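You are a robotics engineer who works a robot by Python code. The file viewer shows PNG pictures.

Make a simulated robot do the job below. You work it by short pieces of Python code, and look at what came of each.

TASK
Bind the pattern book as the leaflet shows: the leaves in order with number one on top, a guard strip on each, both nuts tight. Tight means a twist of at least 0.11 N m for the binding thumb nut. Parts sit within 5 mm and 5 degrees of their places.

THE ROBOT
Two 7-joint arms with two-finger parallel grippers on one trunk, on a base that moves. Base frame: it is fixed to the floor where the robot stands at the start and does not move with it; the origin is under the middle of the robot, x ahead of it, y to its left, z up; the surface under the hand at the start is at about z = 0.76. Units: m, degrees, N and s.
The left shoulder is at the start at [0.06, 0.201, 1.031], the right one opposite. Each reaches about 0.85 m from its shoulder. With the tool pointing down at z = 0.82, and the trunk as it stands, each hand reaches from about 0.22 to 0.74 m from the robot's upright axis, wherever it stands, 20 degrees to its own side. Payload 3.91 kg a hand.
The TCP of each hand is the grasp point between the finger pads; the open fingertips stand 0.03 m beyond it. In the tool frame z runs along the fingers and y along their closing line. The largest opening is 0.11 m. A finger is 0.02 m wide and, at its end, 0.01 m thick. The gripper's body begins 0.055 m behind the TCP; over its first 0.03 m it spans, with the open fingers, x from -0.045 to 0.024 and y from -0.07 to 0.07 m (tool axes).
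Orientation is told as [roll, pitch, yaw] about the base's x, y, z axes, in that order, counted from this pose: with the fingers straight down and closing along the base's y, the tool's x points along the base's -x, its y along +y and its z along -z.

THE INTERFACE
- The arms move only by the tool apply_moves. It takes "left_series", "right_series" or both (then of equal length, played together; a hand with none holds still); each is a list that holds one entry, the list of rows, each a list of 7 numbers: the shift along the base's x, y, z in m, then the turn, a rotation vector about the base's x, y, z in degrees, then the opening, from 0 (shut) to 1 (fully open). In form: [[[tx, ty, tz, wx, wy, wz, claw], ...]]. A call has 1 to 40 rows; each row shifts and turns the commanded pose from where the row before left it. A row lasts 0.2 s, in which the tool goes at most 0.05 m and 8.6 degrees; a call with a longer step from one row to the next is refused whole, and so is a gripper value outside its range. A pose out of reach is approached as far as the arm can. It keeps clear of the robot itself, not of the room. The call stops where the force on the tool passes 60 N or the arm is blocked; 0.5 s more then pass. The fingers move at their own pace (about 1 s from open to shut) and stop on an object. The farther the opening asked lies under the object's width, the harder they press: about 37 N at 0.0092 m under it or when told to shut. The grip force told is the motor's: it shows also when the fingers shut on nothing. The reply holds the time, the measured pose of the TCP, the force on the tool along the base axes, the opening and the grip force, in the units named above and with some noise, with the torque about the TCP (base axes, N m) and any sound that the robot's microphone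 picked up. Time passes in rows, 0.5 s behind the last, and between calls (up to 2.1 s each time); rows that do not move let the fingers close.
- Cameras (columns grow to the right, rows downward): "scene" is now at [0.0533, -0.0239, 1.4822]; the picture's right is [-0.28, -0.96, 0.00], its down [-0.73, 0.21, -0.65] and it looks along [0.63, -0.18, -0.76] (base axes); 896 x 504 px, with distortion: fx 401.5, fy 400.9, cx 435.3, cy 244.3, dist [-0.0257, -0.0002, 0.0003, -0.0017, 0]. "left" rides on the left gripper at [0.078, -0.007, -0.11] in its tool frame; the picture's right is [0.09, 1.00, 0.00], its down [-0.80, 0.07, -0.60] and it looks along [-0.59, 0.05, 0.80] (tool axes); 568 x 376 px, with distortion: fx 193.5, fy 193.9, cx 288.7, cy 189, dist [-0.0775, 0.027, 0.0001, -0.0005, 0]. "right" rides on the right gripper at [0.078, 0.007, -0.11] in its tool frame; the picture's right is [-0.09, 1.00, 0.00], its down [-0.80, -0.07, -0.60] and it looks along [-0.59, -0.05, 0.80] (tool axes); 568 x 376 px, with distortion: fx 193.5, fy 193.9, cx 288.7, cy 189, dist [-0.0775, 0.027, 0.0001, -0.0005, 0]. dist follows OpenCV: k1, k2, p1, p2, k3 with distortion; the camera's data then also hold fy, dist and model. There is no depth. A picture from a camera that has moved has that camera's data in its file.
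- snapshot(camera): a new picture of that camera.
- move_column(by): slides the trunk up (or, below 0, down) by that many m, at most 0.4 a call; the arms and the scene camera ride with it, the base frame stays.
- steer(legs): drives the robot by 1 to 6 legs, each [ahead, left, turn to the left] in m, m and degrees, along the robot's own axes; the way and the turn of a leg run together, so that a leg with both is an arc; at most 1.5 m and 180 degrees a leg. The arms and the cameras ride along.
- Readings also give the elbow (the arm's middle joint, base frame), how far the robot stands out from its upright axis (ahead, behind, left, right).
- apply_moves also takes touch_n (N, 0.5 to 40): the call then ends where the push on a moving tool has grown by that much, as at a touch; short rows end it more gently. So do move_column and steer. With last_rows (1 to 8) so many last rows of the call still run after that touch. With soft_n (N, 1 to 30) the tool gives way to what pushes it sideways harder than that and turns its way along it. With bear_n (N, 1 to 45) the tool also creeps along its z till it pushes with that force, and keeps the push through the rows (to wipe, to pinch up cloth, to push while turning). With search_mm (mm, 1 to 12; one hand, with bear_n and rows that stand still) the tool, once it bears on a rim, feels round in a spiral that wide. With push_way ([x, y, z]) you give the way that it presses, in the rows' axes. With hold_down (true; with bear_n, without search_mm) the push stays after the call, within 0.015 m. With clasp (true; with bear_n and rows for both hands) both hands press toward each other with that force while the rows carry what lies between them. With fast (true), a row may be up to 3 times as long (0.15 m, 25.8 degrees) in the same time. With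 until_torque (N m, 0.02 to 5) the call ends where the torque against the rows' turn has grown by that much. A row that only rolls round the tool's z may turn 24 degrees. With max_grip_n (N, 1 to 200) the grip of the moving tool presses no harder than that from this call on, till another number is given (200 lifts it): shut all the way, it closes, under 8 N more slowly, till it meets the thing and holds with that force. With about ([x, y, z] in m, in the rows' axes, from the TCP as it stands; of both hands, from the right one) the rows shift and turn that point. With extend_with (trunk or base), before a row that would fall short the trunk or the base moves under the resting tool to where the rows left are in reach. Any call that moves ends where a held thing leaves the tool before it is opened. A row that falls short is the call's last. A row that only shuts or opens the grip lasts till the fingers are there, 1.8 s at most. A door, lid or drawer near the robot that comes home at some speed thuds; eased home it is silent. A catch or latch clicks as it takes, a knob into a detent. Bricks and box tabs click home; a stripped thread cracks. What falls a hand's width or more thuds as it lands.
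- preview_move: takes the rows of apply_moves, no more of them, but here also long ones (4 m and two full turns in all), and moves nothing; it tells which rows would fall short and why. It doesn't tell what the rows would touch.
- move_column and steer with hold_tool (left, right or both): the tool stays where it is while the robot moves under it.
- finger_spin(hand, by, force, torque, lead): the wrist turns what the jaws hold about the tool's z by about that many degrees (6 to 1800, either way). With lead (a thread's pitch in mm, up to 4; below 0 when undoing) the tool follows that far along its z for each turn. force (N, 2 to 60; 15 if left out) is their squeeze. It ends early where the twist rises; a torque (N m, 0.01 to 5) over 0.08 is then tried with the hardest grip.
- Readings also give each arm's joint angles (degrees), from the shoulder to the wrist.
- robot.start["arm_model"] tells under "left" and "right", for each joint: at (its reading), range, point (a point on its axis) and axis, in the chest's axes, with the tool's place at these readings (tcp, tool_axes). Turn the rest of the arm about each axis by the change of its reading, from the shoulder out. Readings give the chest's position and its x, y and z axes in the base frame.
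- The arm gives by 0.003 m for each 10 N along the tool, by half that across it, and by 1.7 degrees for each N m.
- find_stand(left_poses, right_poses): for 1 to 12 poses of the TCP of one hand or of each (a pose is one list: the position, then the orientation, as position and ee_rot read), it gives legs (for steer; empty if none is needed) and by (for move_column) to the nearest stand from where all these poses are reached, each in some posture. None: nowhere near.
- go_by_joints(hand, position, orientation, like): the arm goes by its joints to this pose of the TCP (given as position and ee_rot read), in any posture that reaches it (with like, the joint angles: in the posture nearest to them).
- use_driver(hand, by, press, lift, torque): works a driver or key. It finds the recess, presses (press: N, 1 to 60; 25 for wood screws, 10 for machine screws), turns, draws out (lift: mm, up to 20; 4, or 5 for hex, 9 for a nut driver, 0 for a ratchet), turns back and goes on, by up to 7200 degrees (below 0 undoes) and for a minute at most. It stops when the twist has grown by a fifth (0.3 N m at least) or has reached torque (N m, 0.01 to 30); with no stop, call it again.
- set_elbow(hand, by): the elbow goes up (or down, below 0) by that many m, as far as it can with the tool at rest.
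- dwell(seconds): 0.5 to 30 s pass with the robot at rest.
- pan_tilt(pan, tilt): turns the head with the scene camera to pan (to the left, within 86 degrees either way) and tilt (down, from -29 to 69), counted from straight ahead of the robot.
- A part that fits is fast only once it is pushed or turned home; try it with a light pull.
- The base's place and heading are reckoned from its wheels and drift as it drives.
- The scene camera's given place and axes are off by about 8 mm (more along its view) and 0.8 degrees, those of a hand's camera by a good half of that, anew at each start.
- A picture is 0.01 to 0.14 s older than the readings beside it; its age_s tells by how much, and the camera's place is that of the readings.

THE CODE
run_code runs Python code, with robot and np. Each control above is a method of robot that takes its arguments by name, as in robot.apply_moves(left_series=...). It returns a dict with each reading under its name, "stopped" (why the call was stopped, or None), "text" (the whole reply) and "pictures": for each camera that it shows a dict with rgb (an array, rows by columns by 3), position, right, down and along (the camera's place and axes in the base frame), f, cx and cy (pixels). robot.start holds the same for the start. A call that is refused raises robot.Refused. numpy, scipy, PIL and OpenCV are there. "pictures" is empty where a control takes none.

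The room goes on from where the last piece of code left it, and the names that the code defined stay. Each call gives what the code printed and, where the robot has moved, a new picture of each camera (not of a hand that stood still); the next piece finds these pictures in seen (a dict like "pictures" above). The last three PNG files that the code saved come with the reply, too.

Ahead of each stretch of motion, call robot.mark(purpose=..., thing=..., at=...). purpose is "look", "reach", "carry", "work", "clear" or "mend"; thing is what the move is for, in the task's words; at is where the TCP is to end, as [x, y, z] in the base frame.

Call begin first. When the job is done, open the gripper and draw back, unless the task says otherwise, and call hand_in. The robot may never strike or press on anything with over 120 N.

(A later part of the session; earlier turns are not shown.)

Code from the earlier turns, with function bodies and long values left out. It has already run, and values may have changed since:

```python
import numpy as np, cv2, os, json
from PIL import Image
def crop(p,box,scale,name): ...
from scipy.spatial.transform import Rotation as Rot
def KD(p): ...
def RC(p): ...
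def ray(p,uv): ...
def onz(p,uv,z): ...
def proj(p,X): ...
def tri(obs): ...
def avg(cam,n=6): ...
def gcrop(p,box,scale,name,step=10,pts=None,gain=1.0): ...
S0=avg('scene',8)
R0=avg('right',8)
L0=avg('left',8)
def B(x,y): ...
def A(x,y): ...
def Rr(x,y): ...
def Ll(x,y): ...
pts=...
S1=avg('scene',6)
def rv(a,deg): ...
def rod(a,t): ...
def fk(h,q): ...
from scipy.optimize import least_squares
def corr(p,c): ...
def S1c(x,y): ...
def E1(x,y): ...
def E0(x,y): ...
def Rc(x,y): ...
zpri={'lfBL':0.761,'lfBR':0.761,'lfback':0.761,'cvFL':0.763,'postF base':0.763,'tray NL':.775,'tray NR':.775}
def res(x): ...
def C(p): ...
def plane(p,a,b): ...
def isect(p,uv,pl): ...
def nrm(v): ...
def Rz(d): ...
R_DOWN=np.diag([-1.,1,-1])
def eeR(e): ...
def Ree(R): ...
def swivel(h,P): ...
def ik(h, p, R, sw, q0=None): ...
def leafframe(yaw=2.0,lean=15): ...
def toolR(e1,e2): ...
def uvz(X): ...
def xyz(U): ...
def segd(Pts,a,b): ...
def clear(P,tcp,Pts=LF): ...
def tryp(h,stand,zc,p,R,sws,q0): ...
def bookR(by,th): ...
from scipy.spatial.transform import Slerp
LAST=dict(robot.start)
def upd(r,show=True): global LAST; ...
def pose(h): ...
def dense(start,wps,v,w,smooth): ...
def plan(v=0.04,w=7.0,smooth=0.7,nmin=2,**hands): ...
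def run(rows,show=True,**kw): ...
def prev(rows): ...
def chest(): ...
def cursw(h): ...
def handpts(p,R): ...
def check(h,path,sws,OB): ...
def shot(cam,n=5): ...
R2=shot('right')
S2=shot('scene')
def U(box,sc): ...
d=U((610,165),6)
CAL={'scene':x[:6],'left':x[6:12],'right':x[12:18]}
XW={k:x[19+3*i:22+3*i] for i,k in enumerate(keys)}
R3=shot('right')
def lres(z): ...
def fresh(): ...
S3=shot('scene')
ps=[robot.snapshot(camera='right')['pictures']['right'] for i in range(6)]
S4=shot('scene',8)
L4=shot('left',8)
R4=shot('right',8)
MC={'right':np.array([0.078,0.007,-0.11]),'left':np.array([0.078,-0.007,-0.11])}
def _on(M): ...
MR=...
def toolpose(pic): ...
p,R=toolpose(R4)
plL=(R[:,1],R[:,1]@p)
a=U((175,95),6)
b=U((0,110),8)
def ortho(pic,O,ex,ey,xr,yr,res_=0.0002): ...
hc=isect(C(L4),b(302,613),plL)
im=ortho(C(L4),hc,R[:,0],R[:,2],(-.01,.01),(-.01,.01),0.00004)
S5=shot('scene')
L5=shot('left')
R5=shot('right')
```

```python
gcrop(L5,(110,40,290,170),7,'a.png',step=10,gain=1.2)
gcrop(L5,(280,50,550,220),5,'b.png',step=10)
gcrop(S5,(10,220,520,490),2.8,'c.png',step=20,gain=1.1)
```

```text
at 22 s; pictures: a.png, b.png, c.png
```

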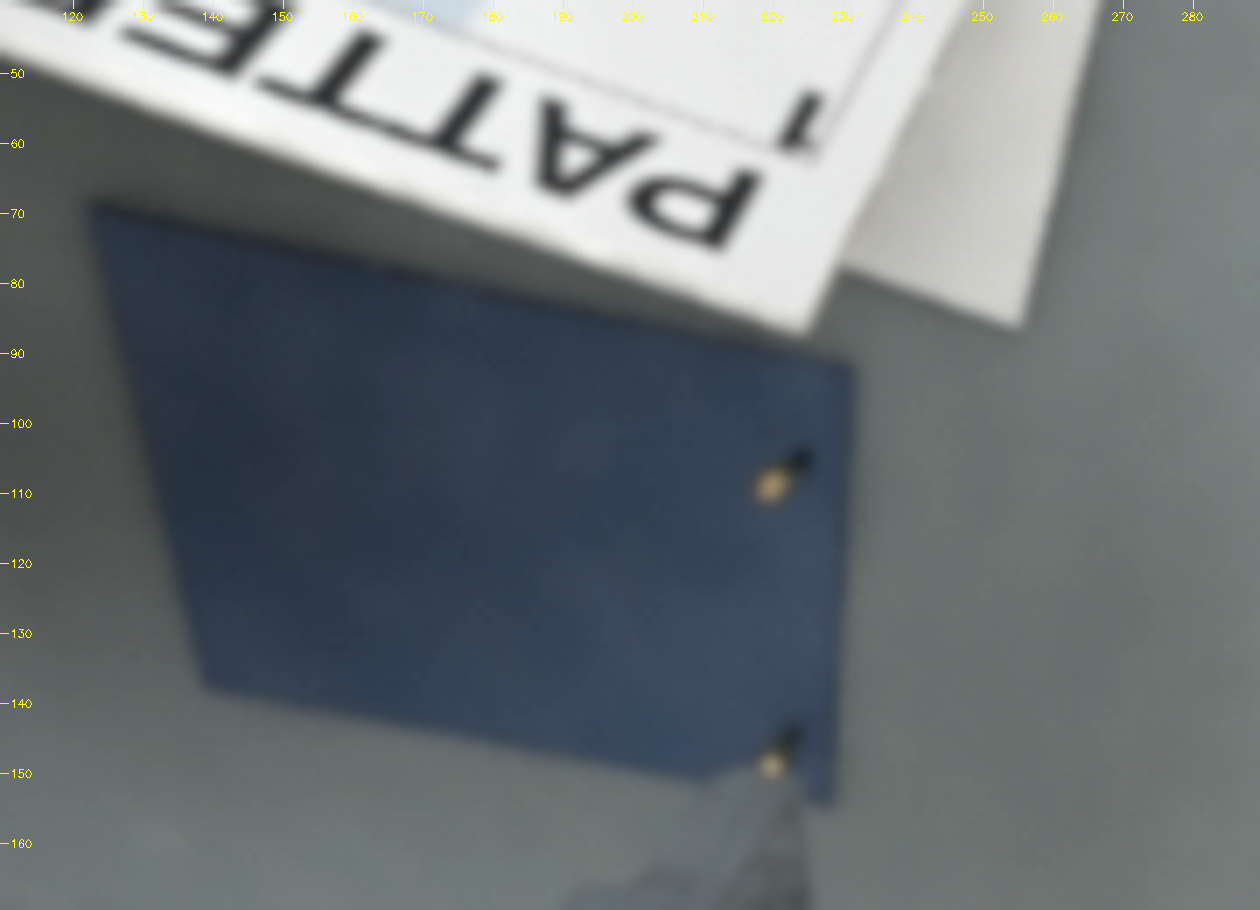

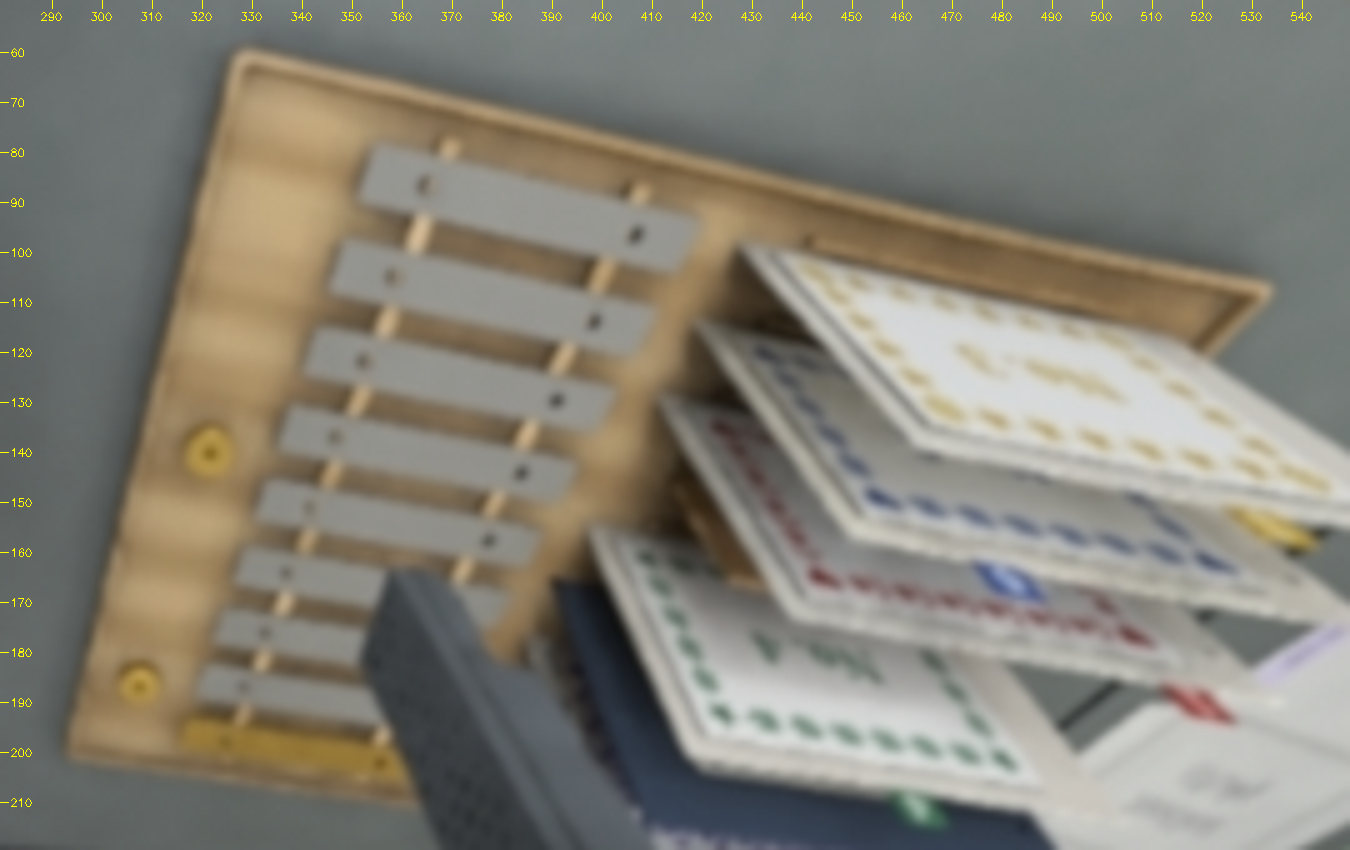

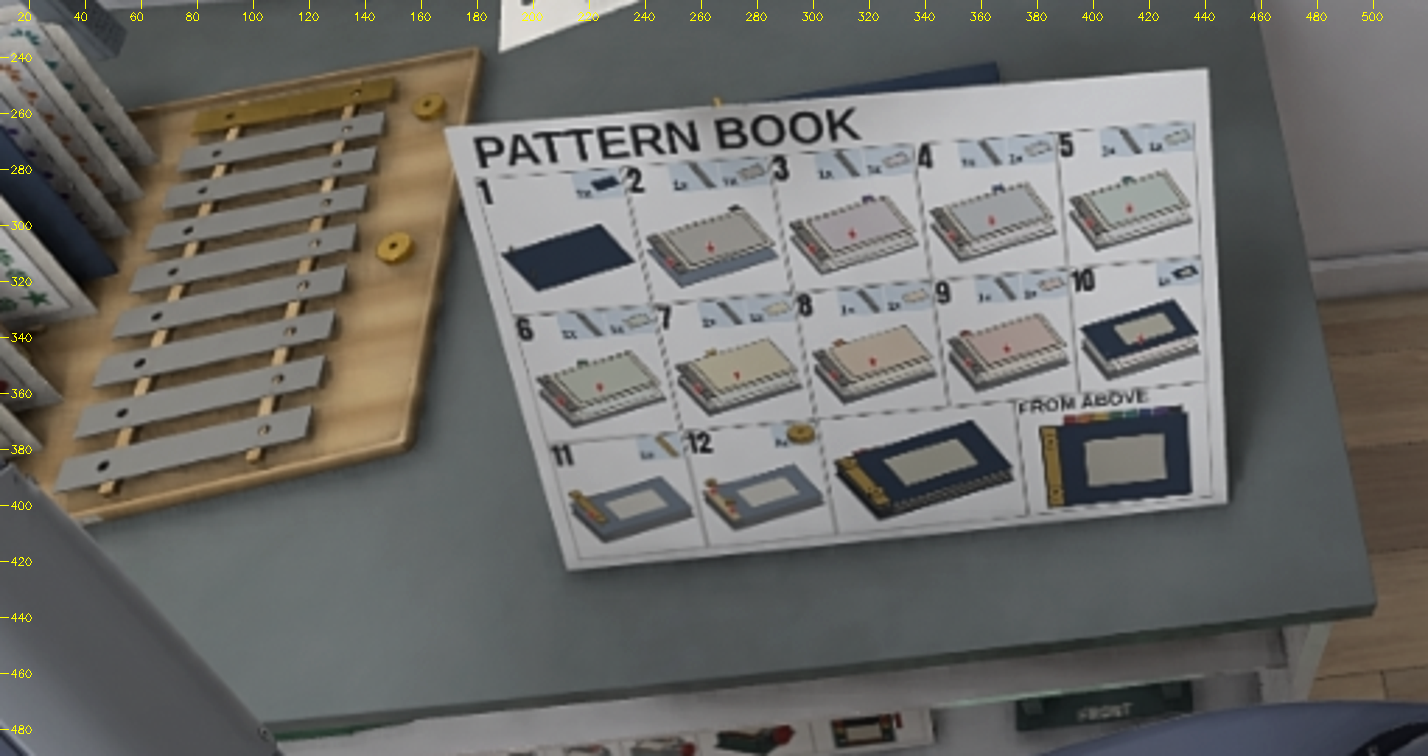

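```python
gcrop(R5,(320,0,568,180),5,'a.png',step=10,gain=1.5)
```

```text
at 22 s; pictures: a.png
```

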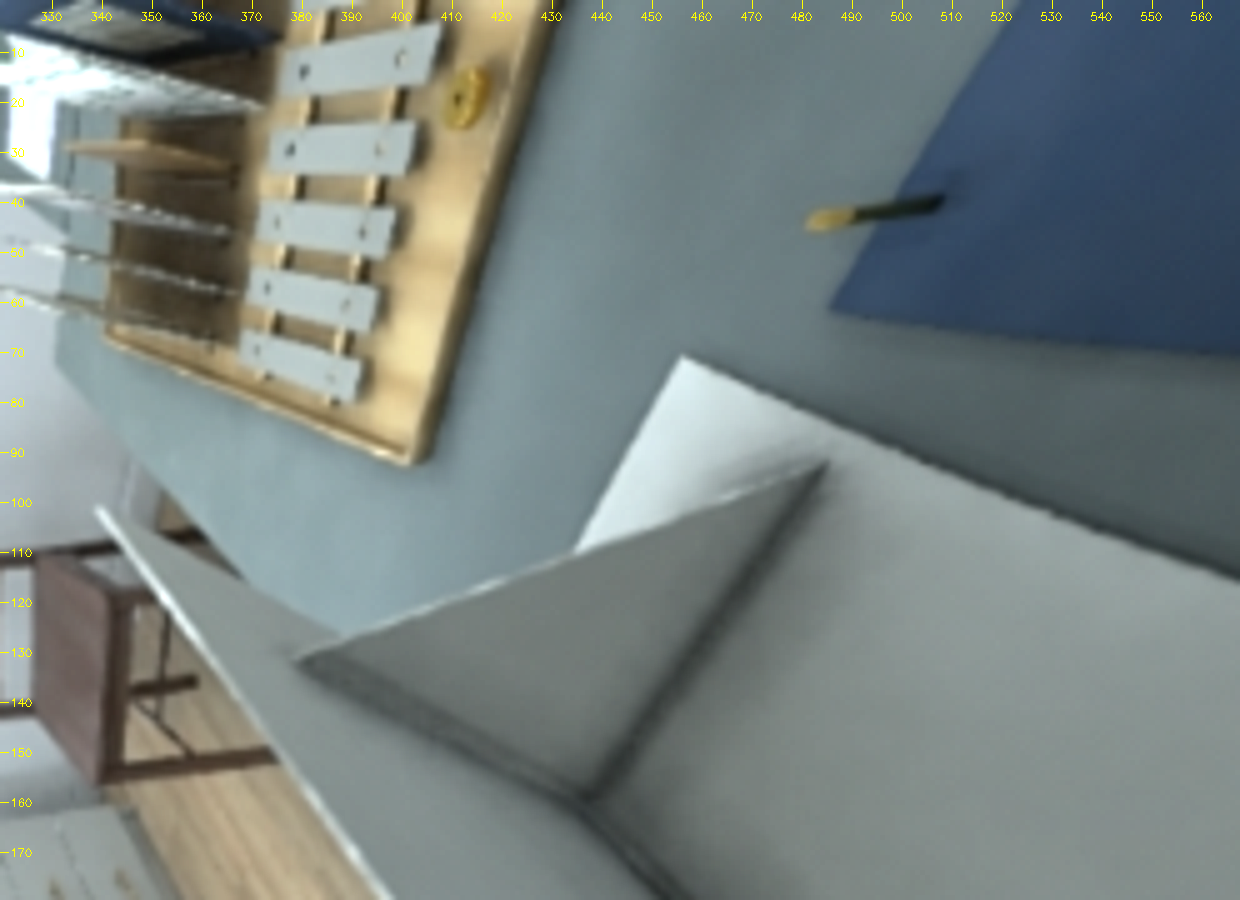

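```python
def fproj(pic,c,X,so=None):
    # X in world; so=(x,y,th): odometry frame = Rz(th)*world+(x,y)
    X=np.atleast_2d(X)
    if so is not None: X=X@rod([0,0,1.],so[2]).T+np.array([so[0],so[1],0])
    if '_M' not in pic: pic['_M']=RC(pic)
    Y=(X-pic['position'])@pic['_M'].T-c[:3]
    Y=Y@Rot.from_rotvec(c[3:]).as_matrix().T
    x=Y[:,0]/Y[:,2];y=Y[:,1]/Y[:,2];k1,k2,p1,p2,k3=pic['dist'];r2=x*x+y*y;g=1+k1*r2+k2*r2*r2
    return np.c_[pic['f']*(x*g+2*p1*x*y+p2*(r2+2*x*x))+pic['cx'],pic['fy']*(y*g+p1*(r2+2*y*y)+2*p2*x*y)+pic['cy']]
for p_ in(S0,S1,S2,S3,S4,L0,L4,R0,R2,R3,R4):p_['st']=0
for p_ in(S5,L5,R5):p_['st']=1
a=U((110,40),7);b=U((280,50),5);c=U((10,220),2.8);e=U((320,0),5);c2=U((280,155),5)
def add(k,*o): pts.setdefault(k,[]).extend(o)
add('lfTL',(L5,a(808,338)),(S5,c(445,127)),(R5,e(98,510)),(S2,d(82,131)))
add('lfTR',(S5,c(1209,69)),(S2,d(1270,53)))
add('lfBL',(S5,c(566,571)));add('lfBR',(S5,c(1227,502)))
add('lfback',(L5,a(1024,331)),(R5,e(683,355)))
add('cvFL',(L5,a(835,807)));add('cvNL',(L5,a(856,370)),(R5,e(831,308)),(S1,E1(482,533)));add('cvFR',(L5,a(203,686)),(S5,c(998,63)));add('cvNR',(L5,a(88,205)))
for k in('cvNL','cvFR','cvNR','postN base'):zpri[k]=0.763
add('postF base',(L5,a(795,738)));add('postF top',(L5,a(770,767)),(S5,c(717,99)))
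add('postN base',(L5,a(803,459)),(R5,e(942,203)),(S1,E1(430,472)));add('postN top',(L5,a(769,490)),(R5,e(810,224)),(S1,E1(406,368)))
add('nut',(L5,b(210,453)),(S5,c(394,246)),(R5,e(459,99)));add('nut2',(L5,b(139,686)),(S5,c(428,105)))
add('tray NR',(L5,b(244,58)),(S5,c(408,444)),(R5,e(414,460)));add('tray NL',(L5,b(1268,291)))
hL5=[(637,235),(595,321),(557,401),(521,473),(489,541),None,None,None,(381,764)];hR5=[(426,185),(394,276),(364,361),(335,437),(309,508),(286,573),(264,633),(244,688),(226,742)]
sL5=[(104,466),(122,413),(140,363),(157,316),(173,272),(189,230),(204,190),(217,153),(231,116)];sR5=[(265,429),(279,378),(291,330),(304,285),(316,243),(327,202),(337,164),(348,128),(357,92)]
sL2=[None,None,(802,606),(779,541),(755,481),(734,423),(712,369),(695,317),(677,263)];sR2=[None,None,(1011,558),(983,497),(955,439),(929,383),(905,331),(881,280),None]
for i in range(9):
    for nm,l in((f's{i+1} hL',((L5,b,hL5),(S5,c,sL5),(S2,c2,sL2))),(f's{i+1} hR',((L5,b,hR5),(S5,c,sR5),(S2,c2,sR2)))):
        for pic,f_,lst in l:
            if lst[i]: add(nm,(pic,f_(*lst[i])))
add('l3 BR',(L5,b(738,243)));add('tab6',(L5,b(1008,582)));add('tab4',(L5,b(918,810)));add('tab1',(L5,b(1198,704)))
add('l3 TR',(L5,b(917,447)));add('l6 TR',(L5,b(851,540)));add('l1 TR',(L5,b(795,623)));add('l4 TR',(L5,b(700,772)))
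g=U((200,0),4.5)
add('l1 TR',(R3,g(133,541)));add('l4 TR',(R3,g(691,327)));add('l4 TL',(R3,g(501,277)));add('l1 TL',(R3,g(306,357)));add('l6 TL',(R3,g(215,396)));add('cv TL',(R3,g(596,212)))
f_=U((240,130),10)
TIPS=[(R0,Rr(322,228),[.01,.056,.03]),(R0,Rc(1007,392),[.01,-.056,.03]),(R2,f_(388,320),[.01,-.0114,.03]),(R2,f_(671,293),[.01,.0114,.03]),(L5,b(387,572),[.01,.056,.03]),(L0,Ll(1120,355),[.01,-.056,.03])]
from scipy.sparse import lil_matrix
def bundle(SO0):
    global CAL,XW,SO
    keys=list(pts);ki={k:i for i,k in enumerate(keys)};G_={}
    for k in keys:
        for p,uv in pts[k]:
            G_.setdefault(id(p),[p,[],[]]);G_[id(p)][1].append(ki[k]);G_[id(p)][2].append(uv)
    ns=len(SO0);o=22+3*ns;zi=[ki[k] for k in zpri if k in ki];zv=np.array([zpri[k] for k in zpri if k in ki])
    def f(x):
        c={'scene':x[:6],'left':x[6:12],'right':x[12:18]};X=x[o:].reshape(-1,3);so=[None]+list(x[22:o].reshape(-1,3))
        r=[x[:6]/np.array([.005,.005,.01,.009,.009,.009]),x[6:12]/np.array([.003,.003,.005,.006,.006,.006]),x[12:18]/np.array([.003,.003,.005,.006,.006,.006]),[x[18]/.005],x[19:22]/.002,(X[zi,2]-zv-x[18])/.002,x[22:o]/.03]
        for p,I,uv in G_.values(): r.append(((fproj(p,c[p['cam']],X[I],so[p['st']])-np.array(uv))/.5).ravel())
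        for p,uv,t in TIPS:
            tp,tR=toolpose(p);r.append(((fproj(p,c[p['cam']],tp+tR@(np.array(t)+x[19:22]*[1,0,1]+[0,np.sign(t[1])*x[20],0]))-uv)/.5).ravel())
        return np.concatenate(r)
    X0=[]
    for k in keys:
        if k in XW:X0.append(XW[k])
        elif k in zpri:X0.append(onz(C(pts[k][0][0]),pts[k][0][1],zpri[k]))
        else:X0.append(tri([(C(p),uv) for p,uv in pts[k]])[0])
    x0=np.r_[CAL['scene'],CAL['left'],CAL['right'],0,0,0,0,np.ravel(SO0),np.ravel(X0)]
    s_=least_squares(f,x0,loss='soft_l1',x_scale=0.003,max_nfev=60);x=s_.x
    CAL={'scene':x[:6],'left':x[6:12],'right':x[12:18]};XW={k:x[o+3*i:o+3+3*i] for i,k in enumerate(keys)};SO=[np.zeros(3)]+list(x[22:o].reshape(-1,3))
    print(s_.cost,len(s_.fun),'\n',x[:18].reshape(3,6),x[18:22],SO)
    for k in sorted(keys):
        e_=np.array([fproj(p,CAL[p['cam']],XW[k],SO[p['st']])[0]-uv for p,uv in pts[k]])
        if np.abs(e_).max()>.9:print('  res',k,e_.round(1).tolist())
    print('tips',(s_.fun[-2*len(TIPS):]*.5).round(1))
bundle([np.zeros(3)])
for k in sorted(XW):
    if not k.startswith(('tab','l1','l2','l4','l6','l7')):print(k,XW[k],uvz(XW[k]))
```

```text
73.90683392899766 511 
 [[-0.0012 -0.0044 -0.0203  0.001   0.0054  0.0133]
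 [-0.0011 -0.0033 -0.0066  0.0048 -0.0004  0.0096]
 [-0.0033 -0.0048  0.0005 -0.0073  0.0046 -0.0038]] [-0.0009  0.0006 -0.0002 -0.0006] [array([0., 0., 0.]), array([ 0.005 ,  0.0042, -0.0058])]
  res l4 TR [[-0.4, -0.3], [0.1, -0.1], [-0.1, -0.4], [-1.8, -2.9], [-0.1, -0.1]]
  res lfBL [[-1.2, 0.4], [-0.0, -0.1], [0.3, -0.2], [0.1, -0.2]]
  res postF top [[0.0, 0.1], [0.1, -0.2], [-0.0, -0.2], [-0.4, 1.6], [-0.1, 0.8]]
  res tab4 [[0.6, -1.1], [0.4, -0.3], [0.1, 0.2], [0.2, -0.2]]
  res tray NR [[-0.2, 0.2], [-0.0, 0.1], [1.0, -0.3], [-0.2, -0.0], [-1.6, -0.6], [0.1, 0.1]]
tips [-0.3 -0.4  0.3 -0.3 -0.1  0.   0.   0.4  0.2 -0.3 -0.3  1.1]
cv TL [0.7077 0.1237 0.9235] [0.3212 0.1701 0.9235]
cv TR [ 0.7167 -0.1169  0.9229] [ 0.3636 -0.0669  0.9229]
cvFL [ 0.7429 -0.5596  0.7619] [ 0.4511 -0.5017  0.7619]
cvFR [ 0.739  -0.8014  0.7617] [ 0.4809 -0.7417  0.7617]
cvNL [ 0.5826 -0.5581  0.7614] [ 0.2922 -0.5225  0.7614]
cvNR [ 0.5781 -0.7967  0.7621] [ 0.321  -0.7594  0.7621]
l3 BL [0.4878 0.1159 0.7686] [0.1045 0.1318 0.7686]
l3 BR [ 0.4966 -0.1189  0.7657] [ 0.1459 -0.0996  0.7657]
l3 TL [0.5263 0.1169 0.9171] [0.1425 0.1381 0.9171]
l3 TR [ 0.534  -0.1186  0.9163] [ 0.1829 -0.0941  0.9163]
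l3 h bot [0.4955 0.1033 0.793 ] [0.1138 0.1203 0.793 ]
l3 h top [0.5202 0.104  0.89  ] [0.1382 0.1244 0.89  ]
l5 TL [0.8195 0.1266 0.916 ] [0.4314 0.1885 0.916 ]
l5 TR [ 0.8268 -0.1108  0.9169] [ 0.4717 -0.0456  0.9169]
l8 TL [0.6355 0.1201 0.9172] [0.2501 0.1564 0.9172]
l8 TR [ 0.6424 -0.1157  0.9174] [ 0.2898 -0.0761  0.9174]
lfBL [ 0.3679 -0.4805  0.7642] [ 0.0688 -0.4756  0.7642]
lfBR [ 0.3121 -0.8987  0.7635] [ 0.0717 -0.8975  0.7635]
lfTL [ 0.5184 -0.5016  1.0243] [ 0.2208 -0.4755  1.0243]
lfTR [ 0.4615 -0.9193  1.0242] [ 0.2226 -0.8971  1.0242]
lfback [ 0.5598 -0.5059  0.7614] [ 0.2623 -0.474   0.7614]
nut [ 0.6453 -0.3284  0.7763] [ 0.3223 -0.2863  0.7763]
nut2 [ 0.7916 -0.3259  0.776 ] [ 0.4668 -0.2635  0.776 ]
postF base [ 0.7153 -0.5755  0.7619] [ 0.426  -0.5213  0.7619]
postF top [ 0.7125 -0.5736  0.8029] [ 0.4229 -0.5198  0.8029]
postN base [ 0.6132 -0.5733  0.7618] [ 0.3245 -0.5333  0.7618]
postN top [ 0.6123 -0.5725  0.8068] [ 0.3236 -0.5326  0.8068]
s1 hL [ 0.5042 -0.1719  0.7744] [ 0.1608 -0.151   0.7744]
s1 hR [ 0.5072 -0.2731  0.7752] [ 0.1778 -0.2508  0.7752]
s2 hL [ 0.5433 -0.1704  0.7747] [ 0.1992 -0.1441  0.7747]
s2 hR [ 0.5467 -0.2716  0.7741] [ 0.2168 -0.2438  0.7741]
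s3 hL [ 0.5824 -0.1691  0.7742] [ 0.2379 -0.1373  0.7742]
s3 hR [ 0.5853 -0.2703  0.7755] [ 0.2548 -0.2371  0.7755]
s4 hL [ 0.6214 -0.1683  0.7746] [ 0.2763 -0.1311  0.7746]
s4 hR [ 0.6242 -0.2694  0.7752] [ 0.2932 -0.2308  0.7752]
s5 hL [ 0.661  -0.1663  0.7738] [ 0.3153 -0.1236  0.7738]
s5 hR [ 0.6636 -0.2678  0.7744] [ 0.332  -0.2238  0.7744]
s6 hL [ 0.7005 -0.1651  0.7737] [ 0.3543 -0.117   0.7737]
s6 hR [ 0.7029 -0.2666  0.7747] [ 0.3707 -0.2171  0.7747]
s7 hL [ 0.741  -0.1632  0.7725] [ 0.394  -0.1094  0.7725]
s7 hR [ 0.7415 -0.2653  0.7751] [ 0.4088 -0.2105  0.7751]
s8 hL [ 0.7783 -0.1628  0.774 ] [ 0.431  -0.1038  0.774 ]
s8 hR [ 0.7813 -0.2641  0.7745] [ 0.448  -0.2037  0.7745]
s9 hL [ 0.819  -0.1621  0.7749] [ 0.4712 -0.0975  0.7749]
s9 hR [ 0.8201 -0.2637  0.7775] [ 0.4864 -0.198   0.7775]
tray NL [0.4631 0.13   0.7725] [0.0781 0.1423 0.7725]
tray NR [ 0.4792 -0.3649  0.7697] [ 0.1629 -0.3456  0.7697]
at 22 s; pictures: none, as the robot has not moved
```

```python
so=SO[1].copy()
def w2o(X): return np.array(X)@rod([0,0,1.],so[2]).T+np.array([so[0],so[1],0])
def o2w(X): return (np.array(X)-np.array([so[0],so[1],0]))@rod([0,0,1.],so[2])
def Rw2o(): return rod([0,0,1.],so[2])
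LF=np.array([[0.070+(0.222-0.070)*t,v,0.763+0.263*t] for t in np.linspace(0,1,25) for v in np.linspace(-0.475,-0.898,40)])
MW=np.array([0.6635,-0.5740,0.805]);BYW=-1.1
def Rbook(): return Rw2o()@Rz(BYW)
def leafpose(hz,th,hx=-0.018,hzt=0.226,M=None,Rb=None):
    M=w2o(MW) if M is None else M;Rb=Rbook() if Rb is None else Rb
    b1=Rb@np.array([0,-np.cos(np.radians(th)),np.sin(np.radians(th))]);b2=Rb[:,0]
    return M+np.array([0,0,hz])+hzt*b1-hx*b2,toolR(b1,b2)
def obspose(off=(-0.02,0.045,0.155),al=30,be=20):
    Rb=Rbook();R=Rb@rv([0,1,0],-be)@rv([1,0,0],-al)@Rz(90)@R_DOWN
    return w2o(MW)+Rb@np.array(off)-R@MC['left'],R
def synth(h,p,R):
    q=dict(L5 if h=='left' else R5);q.pop('_M',None);q['position']=p+R@MC[h];q['right'],q['down'],q['along']=MR[h]@R.T;return q
def at(h,p,R,sws,dz=0):
    c,Rc_=chest();c=c+[0,0,dz];OB=w2o(xyz(LF))
    for sw in sws:
        q,e=ik(h,Rc_.T@(p-c),Rc_.T@R,sw,LAST[h+'_joint angles']);P=fk(h,q)[2]@Rc_.T+c
        hp=handpts(p,R);dh=np.linalg.norm(OB[:,None]-hp[None],axis=2).min()
        print(' ',h,sw,q.round(0),'err',round(e,2),'clear',clear(P,p-R[:,2]*.1,OB).round(3),round(dh,3),'low',hp[:,2].min().round(3))
pB,RB=leafpose(-0.01,9);print(pB)
for dz in(0,-0.04): at('right',pB,RB,(20,30,45,60),dz)
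for off,al,be in(((-0.02,0.045,0.155),30,20),((-0.01,0.05,0.155),35,15),((-0.015,0.04,0.16),35,20)):
    pO,RO=obspose(off,al,be);print(off,al,be,pO,'wrist',uvz(o2w(pO-0.205*RO[:,2])))
    print('  tips rel',[((pO+RO@[0,s_*.06,.03]-w2o(MW))@Rbook()).round(3) for s_ in(1,-1)],'px',proj(C(synth('left',pO,RO)),[w2o(MW)+s_*.05*Rbook()[:,0] for s_ in(1,-1)]).round(0).tolist())
    at('left',pO,RO,(0,20,40))
```

```text
[ 0.6776 -0.7972  0.8304]
  right 20 [  7.  92.  -1.  26.  62.  81. 153.] err 0.0 clear [0.057 0.037 0.049 0.201] 0.196 low 0.77
  right 30 [  9.  92.   9.  26.  53.  79. 154.] err 0.0 clear [0.067 0.047 0.059 0.201] 0.196 low 0.77
  right 45 [ 12.  93.  24.  26.  37.  77. 157.] err 0.0 clear [0.081 0.061 0.071 0.201] 0.196 low 0.77
  right 60 [ 15.  94.  38.  26.  22.  75. 160.] err 0.0 clear [0.092 0.072 0.082 0.201] 0.196 low 0.77
  right 20 [  5.  85.  -0.  32.  63.  80. 153.] err 0.0 clear [0.062 0.042 0.054 0.201] 0.196 low 0.77
  right 30 [  8.  85.   9.  32.  53.  78. 155.] err 0.0 clear [0.075 0.055 0.066 0.201] 0.196 low 0.77
  right 45 [ 12.  86.  24.  32.  38.  75. 158.] err 0.0 clear [0.093 0.073 0.082 0.201] 0.196 low 0.77
  right 60 [ 15.  88.  39.  32.  22.  73. 162.] err 0.0 clear [0.106 0.087 0.095 0.201] 0.196 low 0.77
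(-0.02, 0.045, 0.155) 30 20 [ 0.686  -0.5166  0.8314] wrist [ 0.3142 -0.3731  0.9983]
  tips rel [array([-0.028,  0.043, -0.018]), array([0.085, 0.043, 0.023])] px [[271.0, 118.0], [396.0, 121.0]]
  left 0 [  8.  65. -21.  49.  41.  60.  46.] err 0.0 clear [0.143 0.123 0.015 0.07 ] 0.106 low 0.807
  left 20 [17. 64.  1. 49. 18. 56. 55.] err 0.0 clear [0.156 0.136 0.029 0.07 ] 0.106 low 0.807
  left 40 [25. 66. 23. 49. -6. 55. 65.] err 0.0 clear [0.168 0.148 0.04  0.07 ] 0.106 low 0.807
(-0.01, 0.05, 0.155) 35 15 [ 0.6846 -0.5233  0.8279] wrist [ 0.3291 -0.3629  0.9901]
  tips rel [array([-0.033,  0.034, -0.016]), array([0.082, 0.034, 0.015])] px [[265.0, 128.0], [386.0, 132.0]]
  left 0 [ 10.  70. -21.  40.  41.  69.  51.] err 0.0 clear [0.122 0.102 0.013 0.089] 0.113 low 0.804
  left 20 [17. 69.  1. 40. 20. 66. 57.] err 0.0 clear [0.135 0.115 0.028 0.089] 0.113 low 0.804
  left 40 [24. 70. 22. 40. -2. 65. 65.] err 0.0 clear [0.145 0.125 0.04  0.089] 0.113 low 0.804
(-0.015, 0.04, 0.16) 35 20 [ 0.6908 -0.5334  0.8359] wrist [ 0.3228 -0.3737  0.9937]
  tips rel [array([-0.023,  0.024, -0.013]), array([0.089, 0.024, 0.028])] px [[277.0, 142.0], [396.0, 146.0]]
  left 0 [  9.  67. -21.  45.  45.  64.  45.] err 0.0 clear [0.133 0.113 0.01  0.077] 0.11 low 0.813
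  left 20 [17. 66.  1. 45. 23. 60. 53.] err 0.0 clear [0.145 0.125 0.024 0.077] 0.11 low 0.813
  left 40 [24. 68. 22. 45. -0. 58. 62.] err 0.0 clear [0.156 0.136 0.036 0.077] 0.11 low 0.813
at 22 s; pictures: none, as the robot has not moved
```

```python
pO,RO=obspose((-0.015,0.06,0.16),33,18)
pB,RB=leafpose(0.008,9);pPre=pB+Rbook()@[0,-0.03,0]
print(pO,pPre);at('left',pO,RO,(10,20,40));at('right',pPre,RB,(20,30))
pl_,Rl=pose('left');pr,Rr_=pose('right')
Rm=Slerp([0,1],Rot.from_matrix([Rl,RO]))(0.6).as_matrix()
rows,path=plan(left=[(pO+[-0.03,0.045,0.19],Rm,1.0),(pO+[0,0.015,0.08],RO,1.0)],right=[(pPre+[-0.02,0,0.25],RB,0.0),(pPre+[0,0,0.12],RB,0.0)])
OB=w2o(xyz(LF));check('left',path,(10,25),OB);check('right',path,(15,25),OB);prev(rows)
```

```text
[ 0.6868 -0.5086  0.8347] [ 0.6769 -0.8272  0.8484]
  left 10 [ 14.  67. -10.  43.  30.  64.  51.] err 0.0 clear [0.14  0.12  0.031 0.087] 0.112 low 0.811
  left 20 [18. 66.  1. 43. 19. 63. 55.] err 0.0 clear [0.147 0.127 0.038 0.087] 0.112 low 0.811
  left 40 [26. 68. 23. 43. -3. 62. 63.] err 0.0 clear [0.158 0.138 0.05  0.087] 0.112 low 0.811
  right 20 [  9.  88.  -0.  29.  61.  83. 153.] err 0.0 clear [0.077 0.057 0.068 0.195] 0.19 low 0.788
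  right 30 [ 11.  88.   9.  29.  51.  81. 154.] err 0.0 clear [0.089 0.069 0.079 0.195] 0.19 low 0.788
  left sw 10 clear [0.171 0.151 0.073 0.084 0.088] err 0.0 qmin [ -3.  36. -19.  20.  -9.  72.  -8.] qmax [ 13.  60. -11.  45.  28. 101.  56.]
  left sw 25 clear [0.179 0.159 0.078 0.084 0.088] err 0.0 qmin [  6.  35.   3.  20. -22.  70.  -2.] qmax [ 19.  60.   6.  45.  13. 101.  61.]
  right sw 15 clear [0.114 0.094 0.079 0.131 0.112] err 0.0 qmin [ -8.  43.  -9.  39.  66.  84. 158.] qmax [  3.  72.  -5.  61.  67.  90. 167.]
  right sw 25 clear [0.124 0.104 0.087 0.131 0.112] err 0.0 qmin [ -1.  42.   5.  39.  57.  81. 160.] qmax [  7.  72.   6.  61.  58.  85. 170.]
preview: every row is in reach
at 22 s; pictures: scene
```

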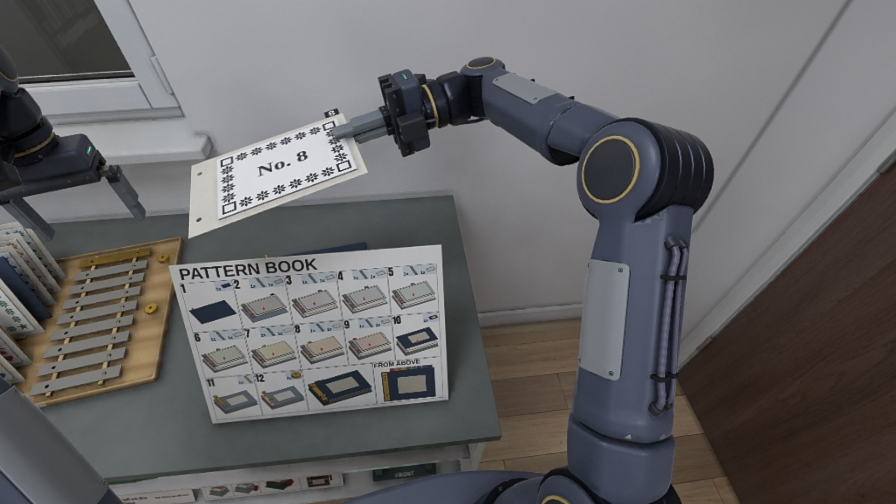

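```python
LEAFP=np.array([[x_,0,z_] for x_ in np.linspace(-.096,.075,9) for z_ in np.linspace(0,.24,12)])
HANDP=np.array([[x_,y_,z_] for x_ in(-.045,-.01,.024) for y_ in(-.07,-.035,0,.035,.07) for z_ in(-.055,-.09,-.125)]+[[x_,y_,z_] for x_ in(.06,.10) for y_ in(-.025,.02) for z_ in(-.09,-.13,-.16)]+[[0,y_,z_] for y_ in(-.065,.065) for z_ in(.03,0,-.03)])
def gap(path):
    out=[]
    for (pl_,Rl),(pr,Rr_) in zip(zip(*path['left']),zip(*path['right'])):
        A_=pl_+HANDP@Rl.T;B_=pr+np.r_[LEAFP,HANDP]@Rr_.T;out.append(np.linalg.norm(A_[:,None]-B_[None],axis=2).min())
    return np.round(out,3)
rows,path=plan(left=[(pO+[-0.05,0.06,0.18],Rm,1.0),(pO+[0,0.015,0.08],RO,1.0)],right=[(pPre+[-0.02,0,0.25],RB,0.0),(pPre+[0,0,0.12],RB,0.0)])
print(gap(path));check('left',path,(15,),OB)
if gap(path).min()>0.035:
    robot.mark(purpose='carry',thing='leaf 8',at=list(map(float,pPre)))
    r=run(rows);print(cursw('left'),cursw('right'))
    L6=shot('left');R6=shot('right');L6['st']=R6['st']=1
```

```text
[0.084 0.085 0.087 0.088 0.09  0.093 0.095 0.095 0.096 0.095 0.092 0.09  0.087 0.085 0.084 0.083]
  left sw 15 clear [0.174 0.154 0.075 0.08  0.088] err 0.0 qmin [ -0.  35. -12.  31. -13.  71.  -6.] qmax [15. 60. -5. 45. 23. 98. 58.]
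t 25.3 stopped: None base [0.0011, -0.7832, -0.0] chest z 1.0322
  l [0.6862, -0.4936, 0.9136] [-21.2, 31.0, 77.3] F [-0.2, -0.3, 0.5] T [0.02, -0.03, -0.05] op 0.11 0.1 q [15.9, 59.0, -2.3, 42.1, 21.0, 69.9, 57.9] elb [0.3358, -0.4471, 1.1667]
  r [0.6788, -0.8286, 0.9686] [-80.9, -0.1, 178.4] F [-0.4, 0.9, -1.0] T [-0.04, 0.0, 0.0] op 0.0023 37.3 q [5.6, 71.8, 1.4, 40.0, 60.4, 81.8, 158.8] elb [0.3805, -1.0493, 1.12]
  >> left joints allow a turn about the tool's z of: [250.0, -120.0]
  >> right joints allow a turn about the tool's z of: [10.0, -340.0]
17.25993962768717 21.300310888792605
at 25 s; pictures: scene, right, left
```

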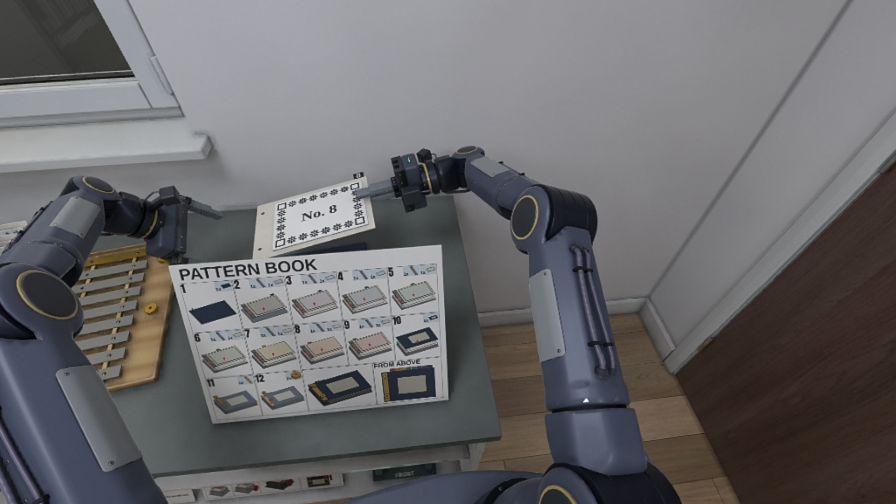

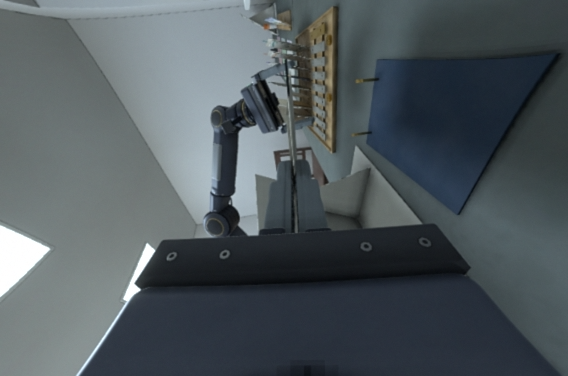

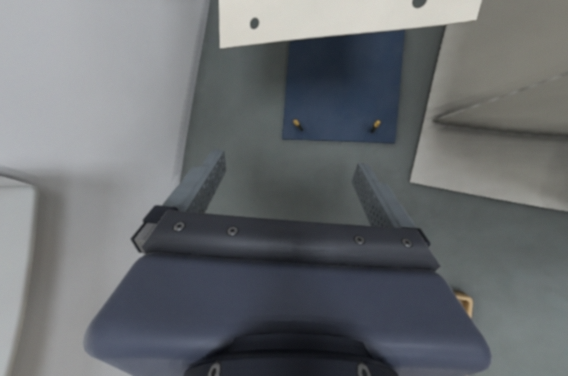

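```python
rows,path=plan(v=0.035,left=[(pO,RO,1.0)],right=[(pPre,RB,0.0)])
print(gap(path).min())
r=run(rows);print(cursw('left'),cursw('right'))
L7=shot('left',10);R7=shot('right',10);L7['st']=R7['st']=1
gcrop(L7,(230,50,440,160),6,'a.png')
gcrop(R7,(265,50,375,180),8,'b.png',gain=1.3)
```

```text
0.068
t 27.6 stopped: None base [0.0011, -0.7832, -0.0] chest z 1.0322
  l [0.6862, -0.508, 0.8343] [-21.1, 31.1, 77.4] F [-0.3, 0.2, 0.2] T [0.01, -0.03, 0.02] op 0.11 0.0 q [17.3, 65.3, -1.5, 44.5, 21.8, 62.1, 53.8] elb [0.3516, -0.4476, 1.1321]
  r [0.6758, -0.8277, 0.8509] [-81.3, 0.0, 178.5] F [0.7, -0.1, -0.1] T [-0.03, -0.02, -0.01] op 0.0023 36.6 q [9.4, 86.3, 1.9, 31.6, 59.4, 82.1, 151.7] elb [0.3931, -1.0435, 1.0332]
  >> left joints allow a turn about the tool's z of: [240.0, -120.0]
  >> right joints allow a turn about the tool's z of: [20.0, -330.0]
17.73800461813848 22.32153572030788
at 28 s; pictures: scene, right, left, a.png, b.png
```

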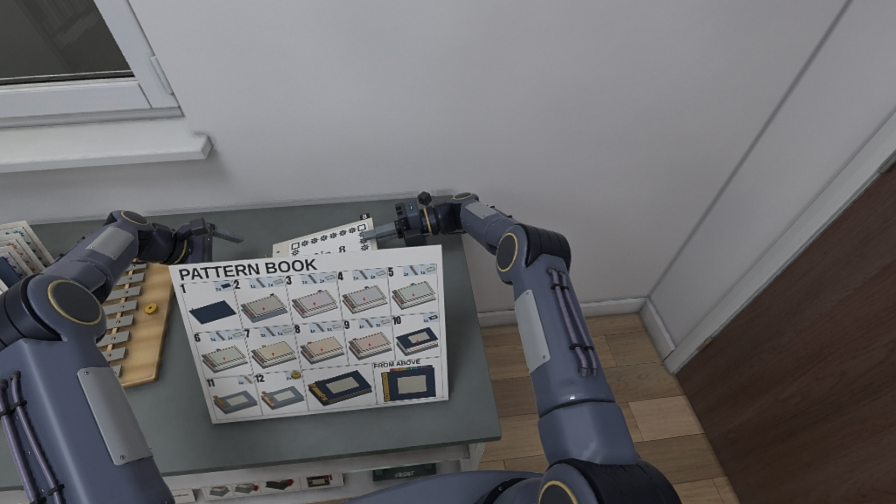

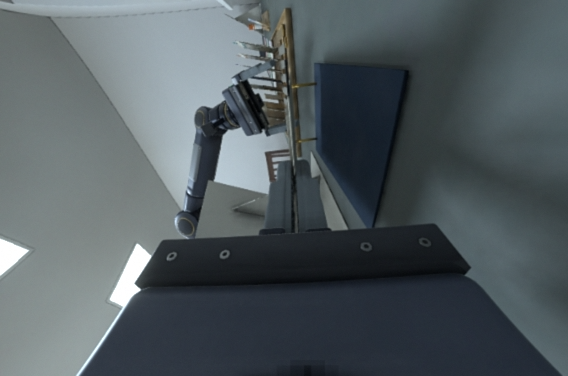

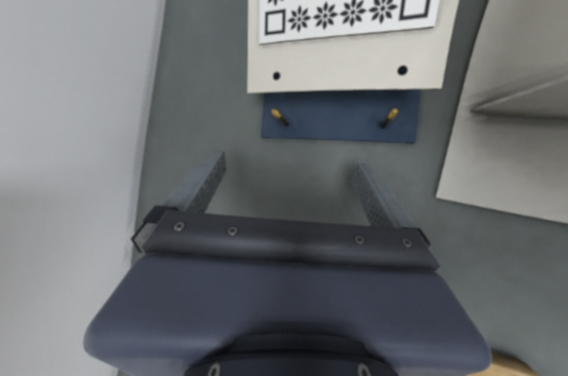

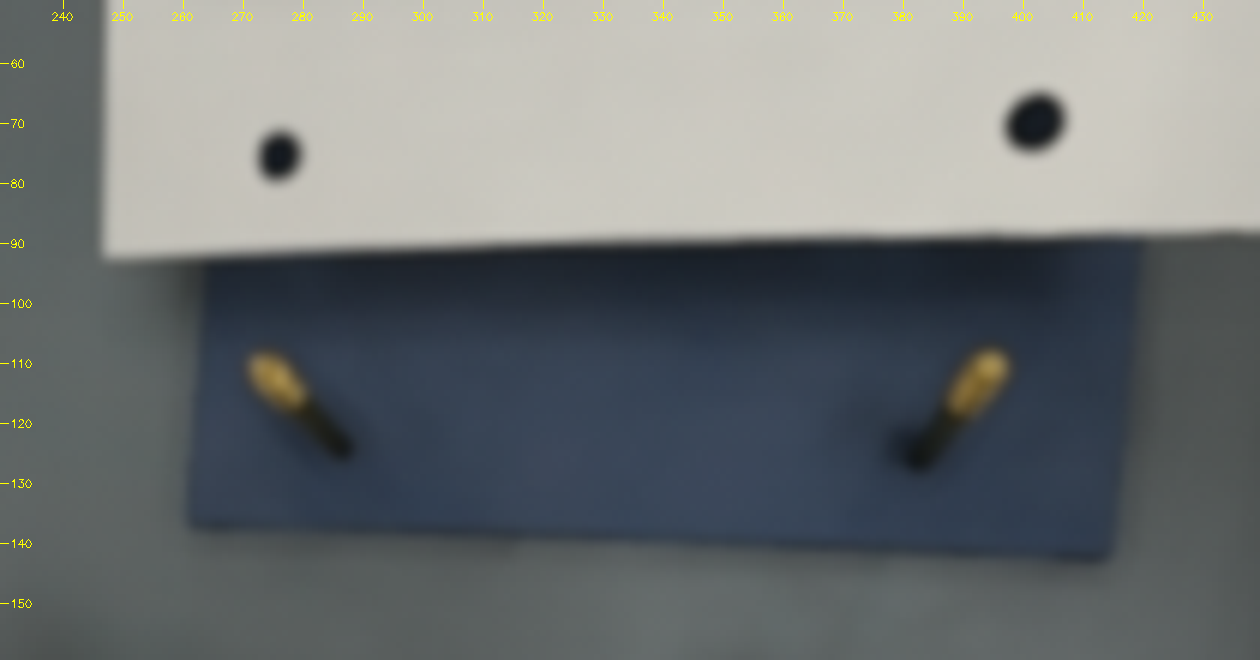

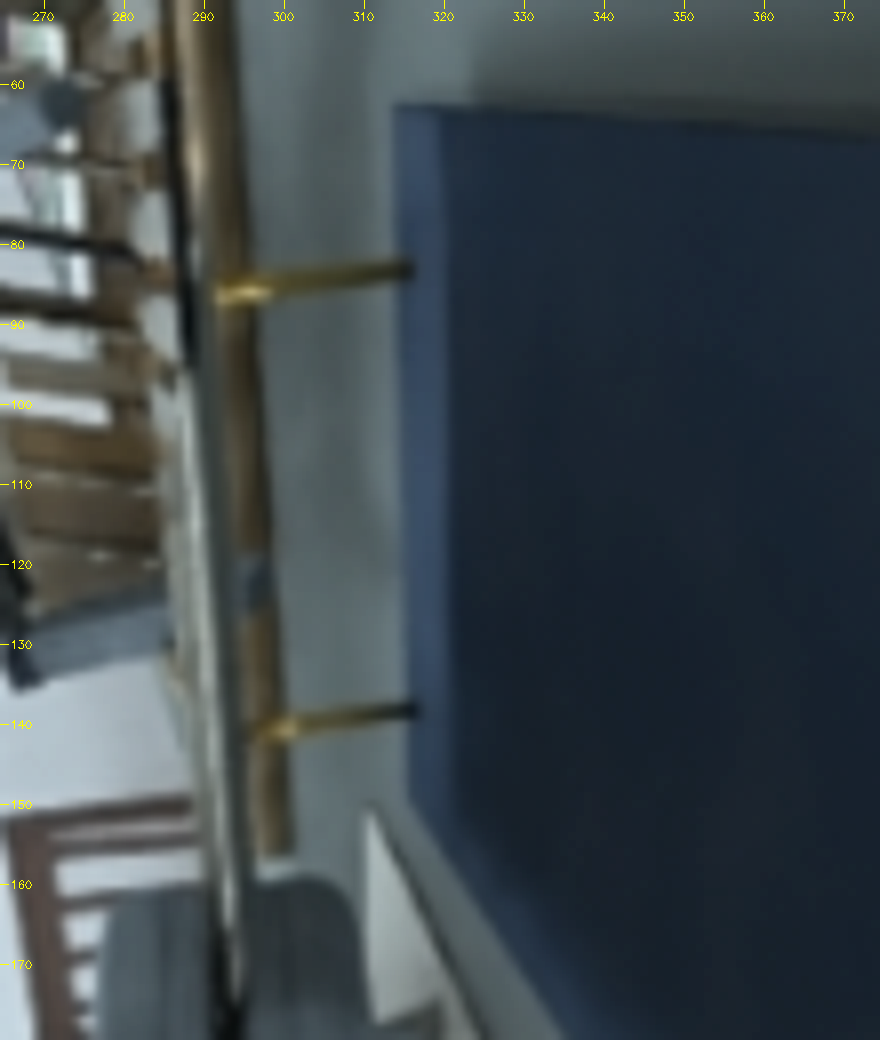

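```python
gcrop(L6,(265,100,425,200),8,'a.png',gain=1.3)
gcrop(R6,(335,40,565,230),5.5,'b.png',gain=1.5)
gcrop(L7,(260,98,405,135),9.5,'c.png',step=5,gain=1.4)
```

```text
at 28 s; pictures: a.png, b.png, c.png
```

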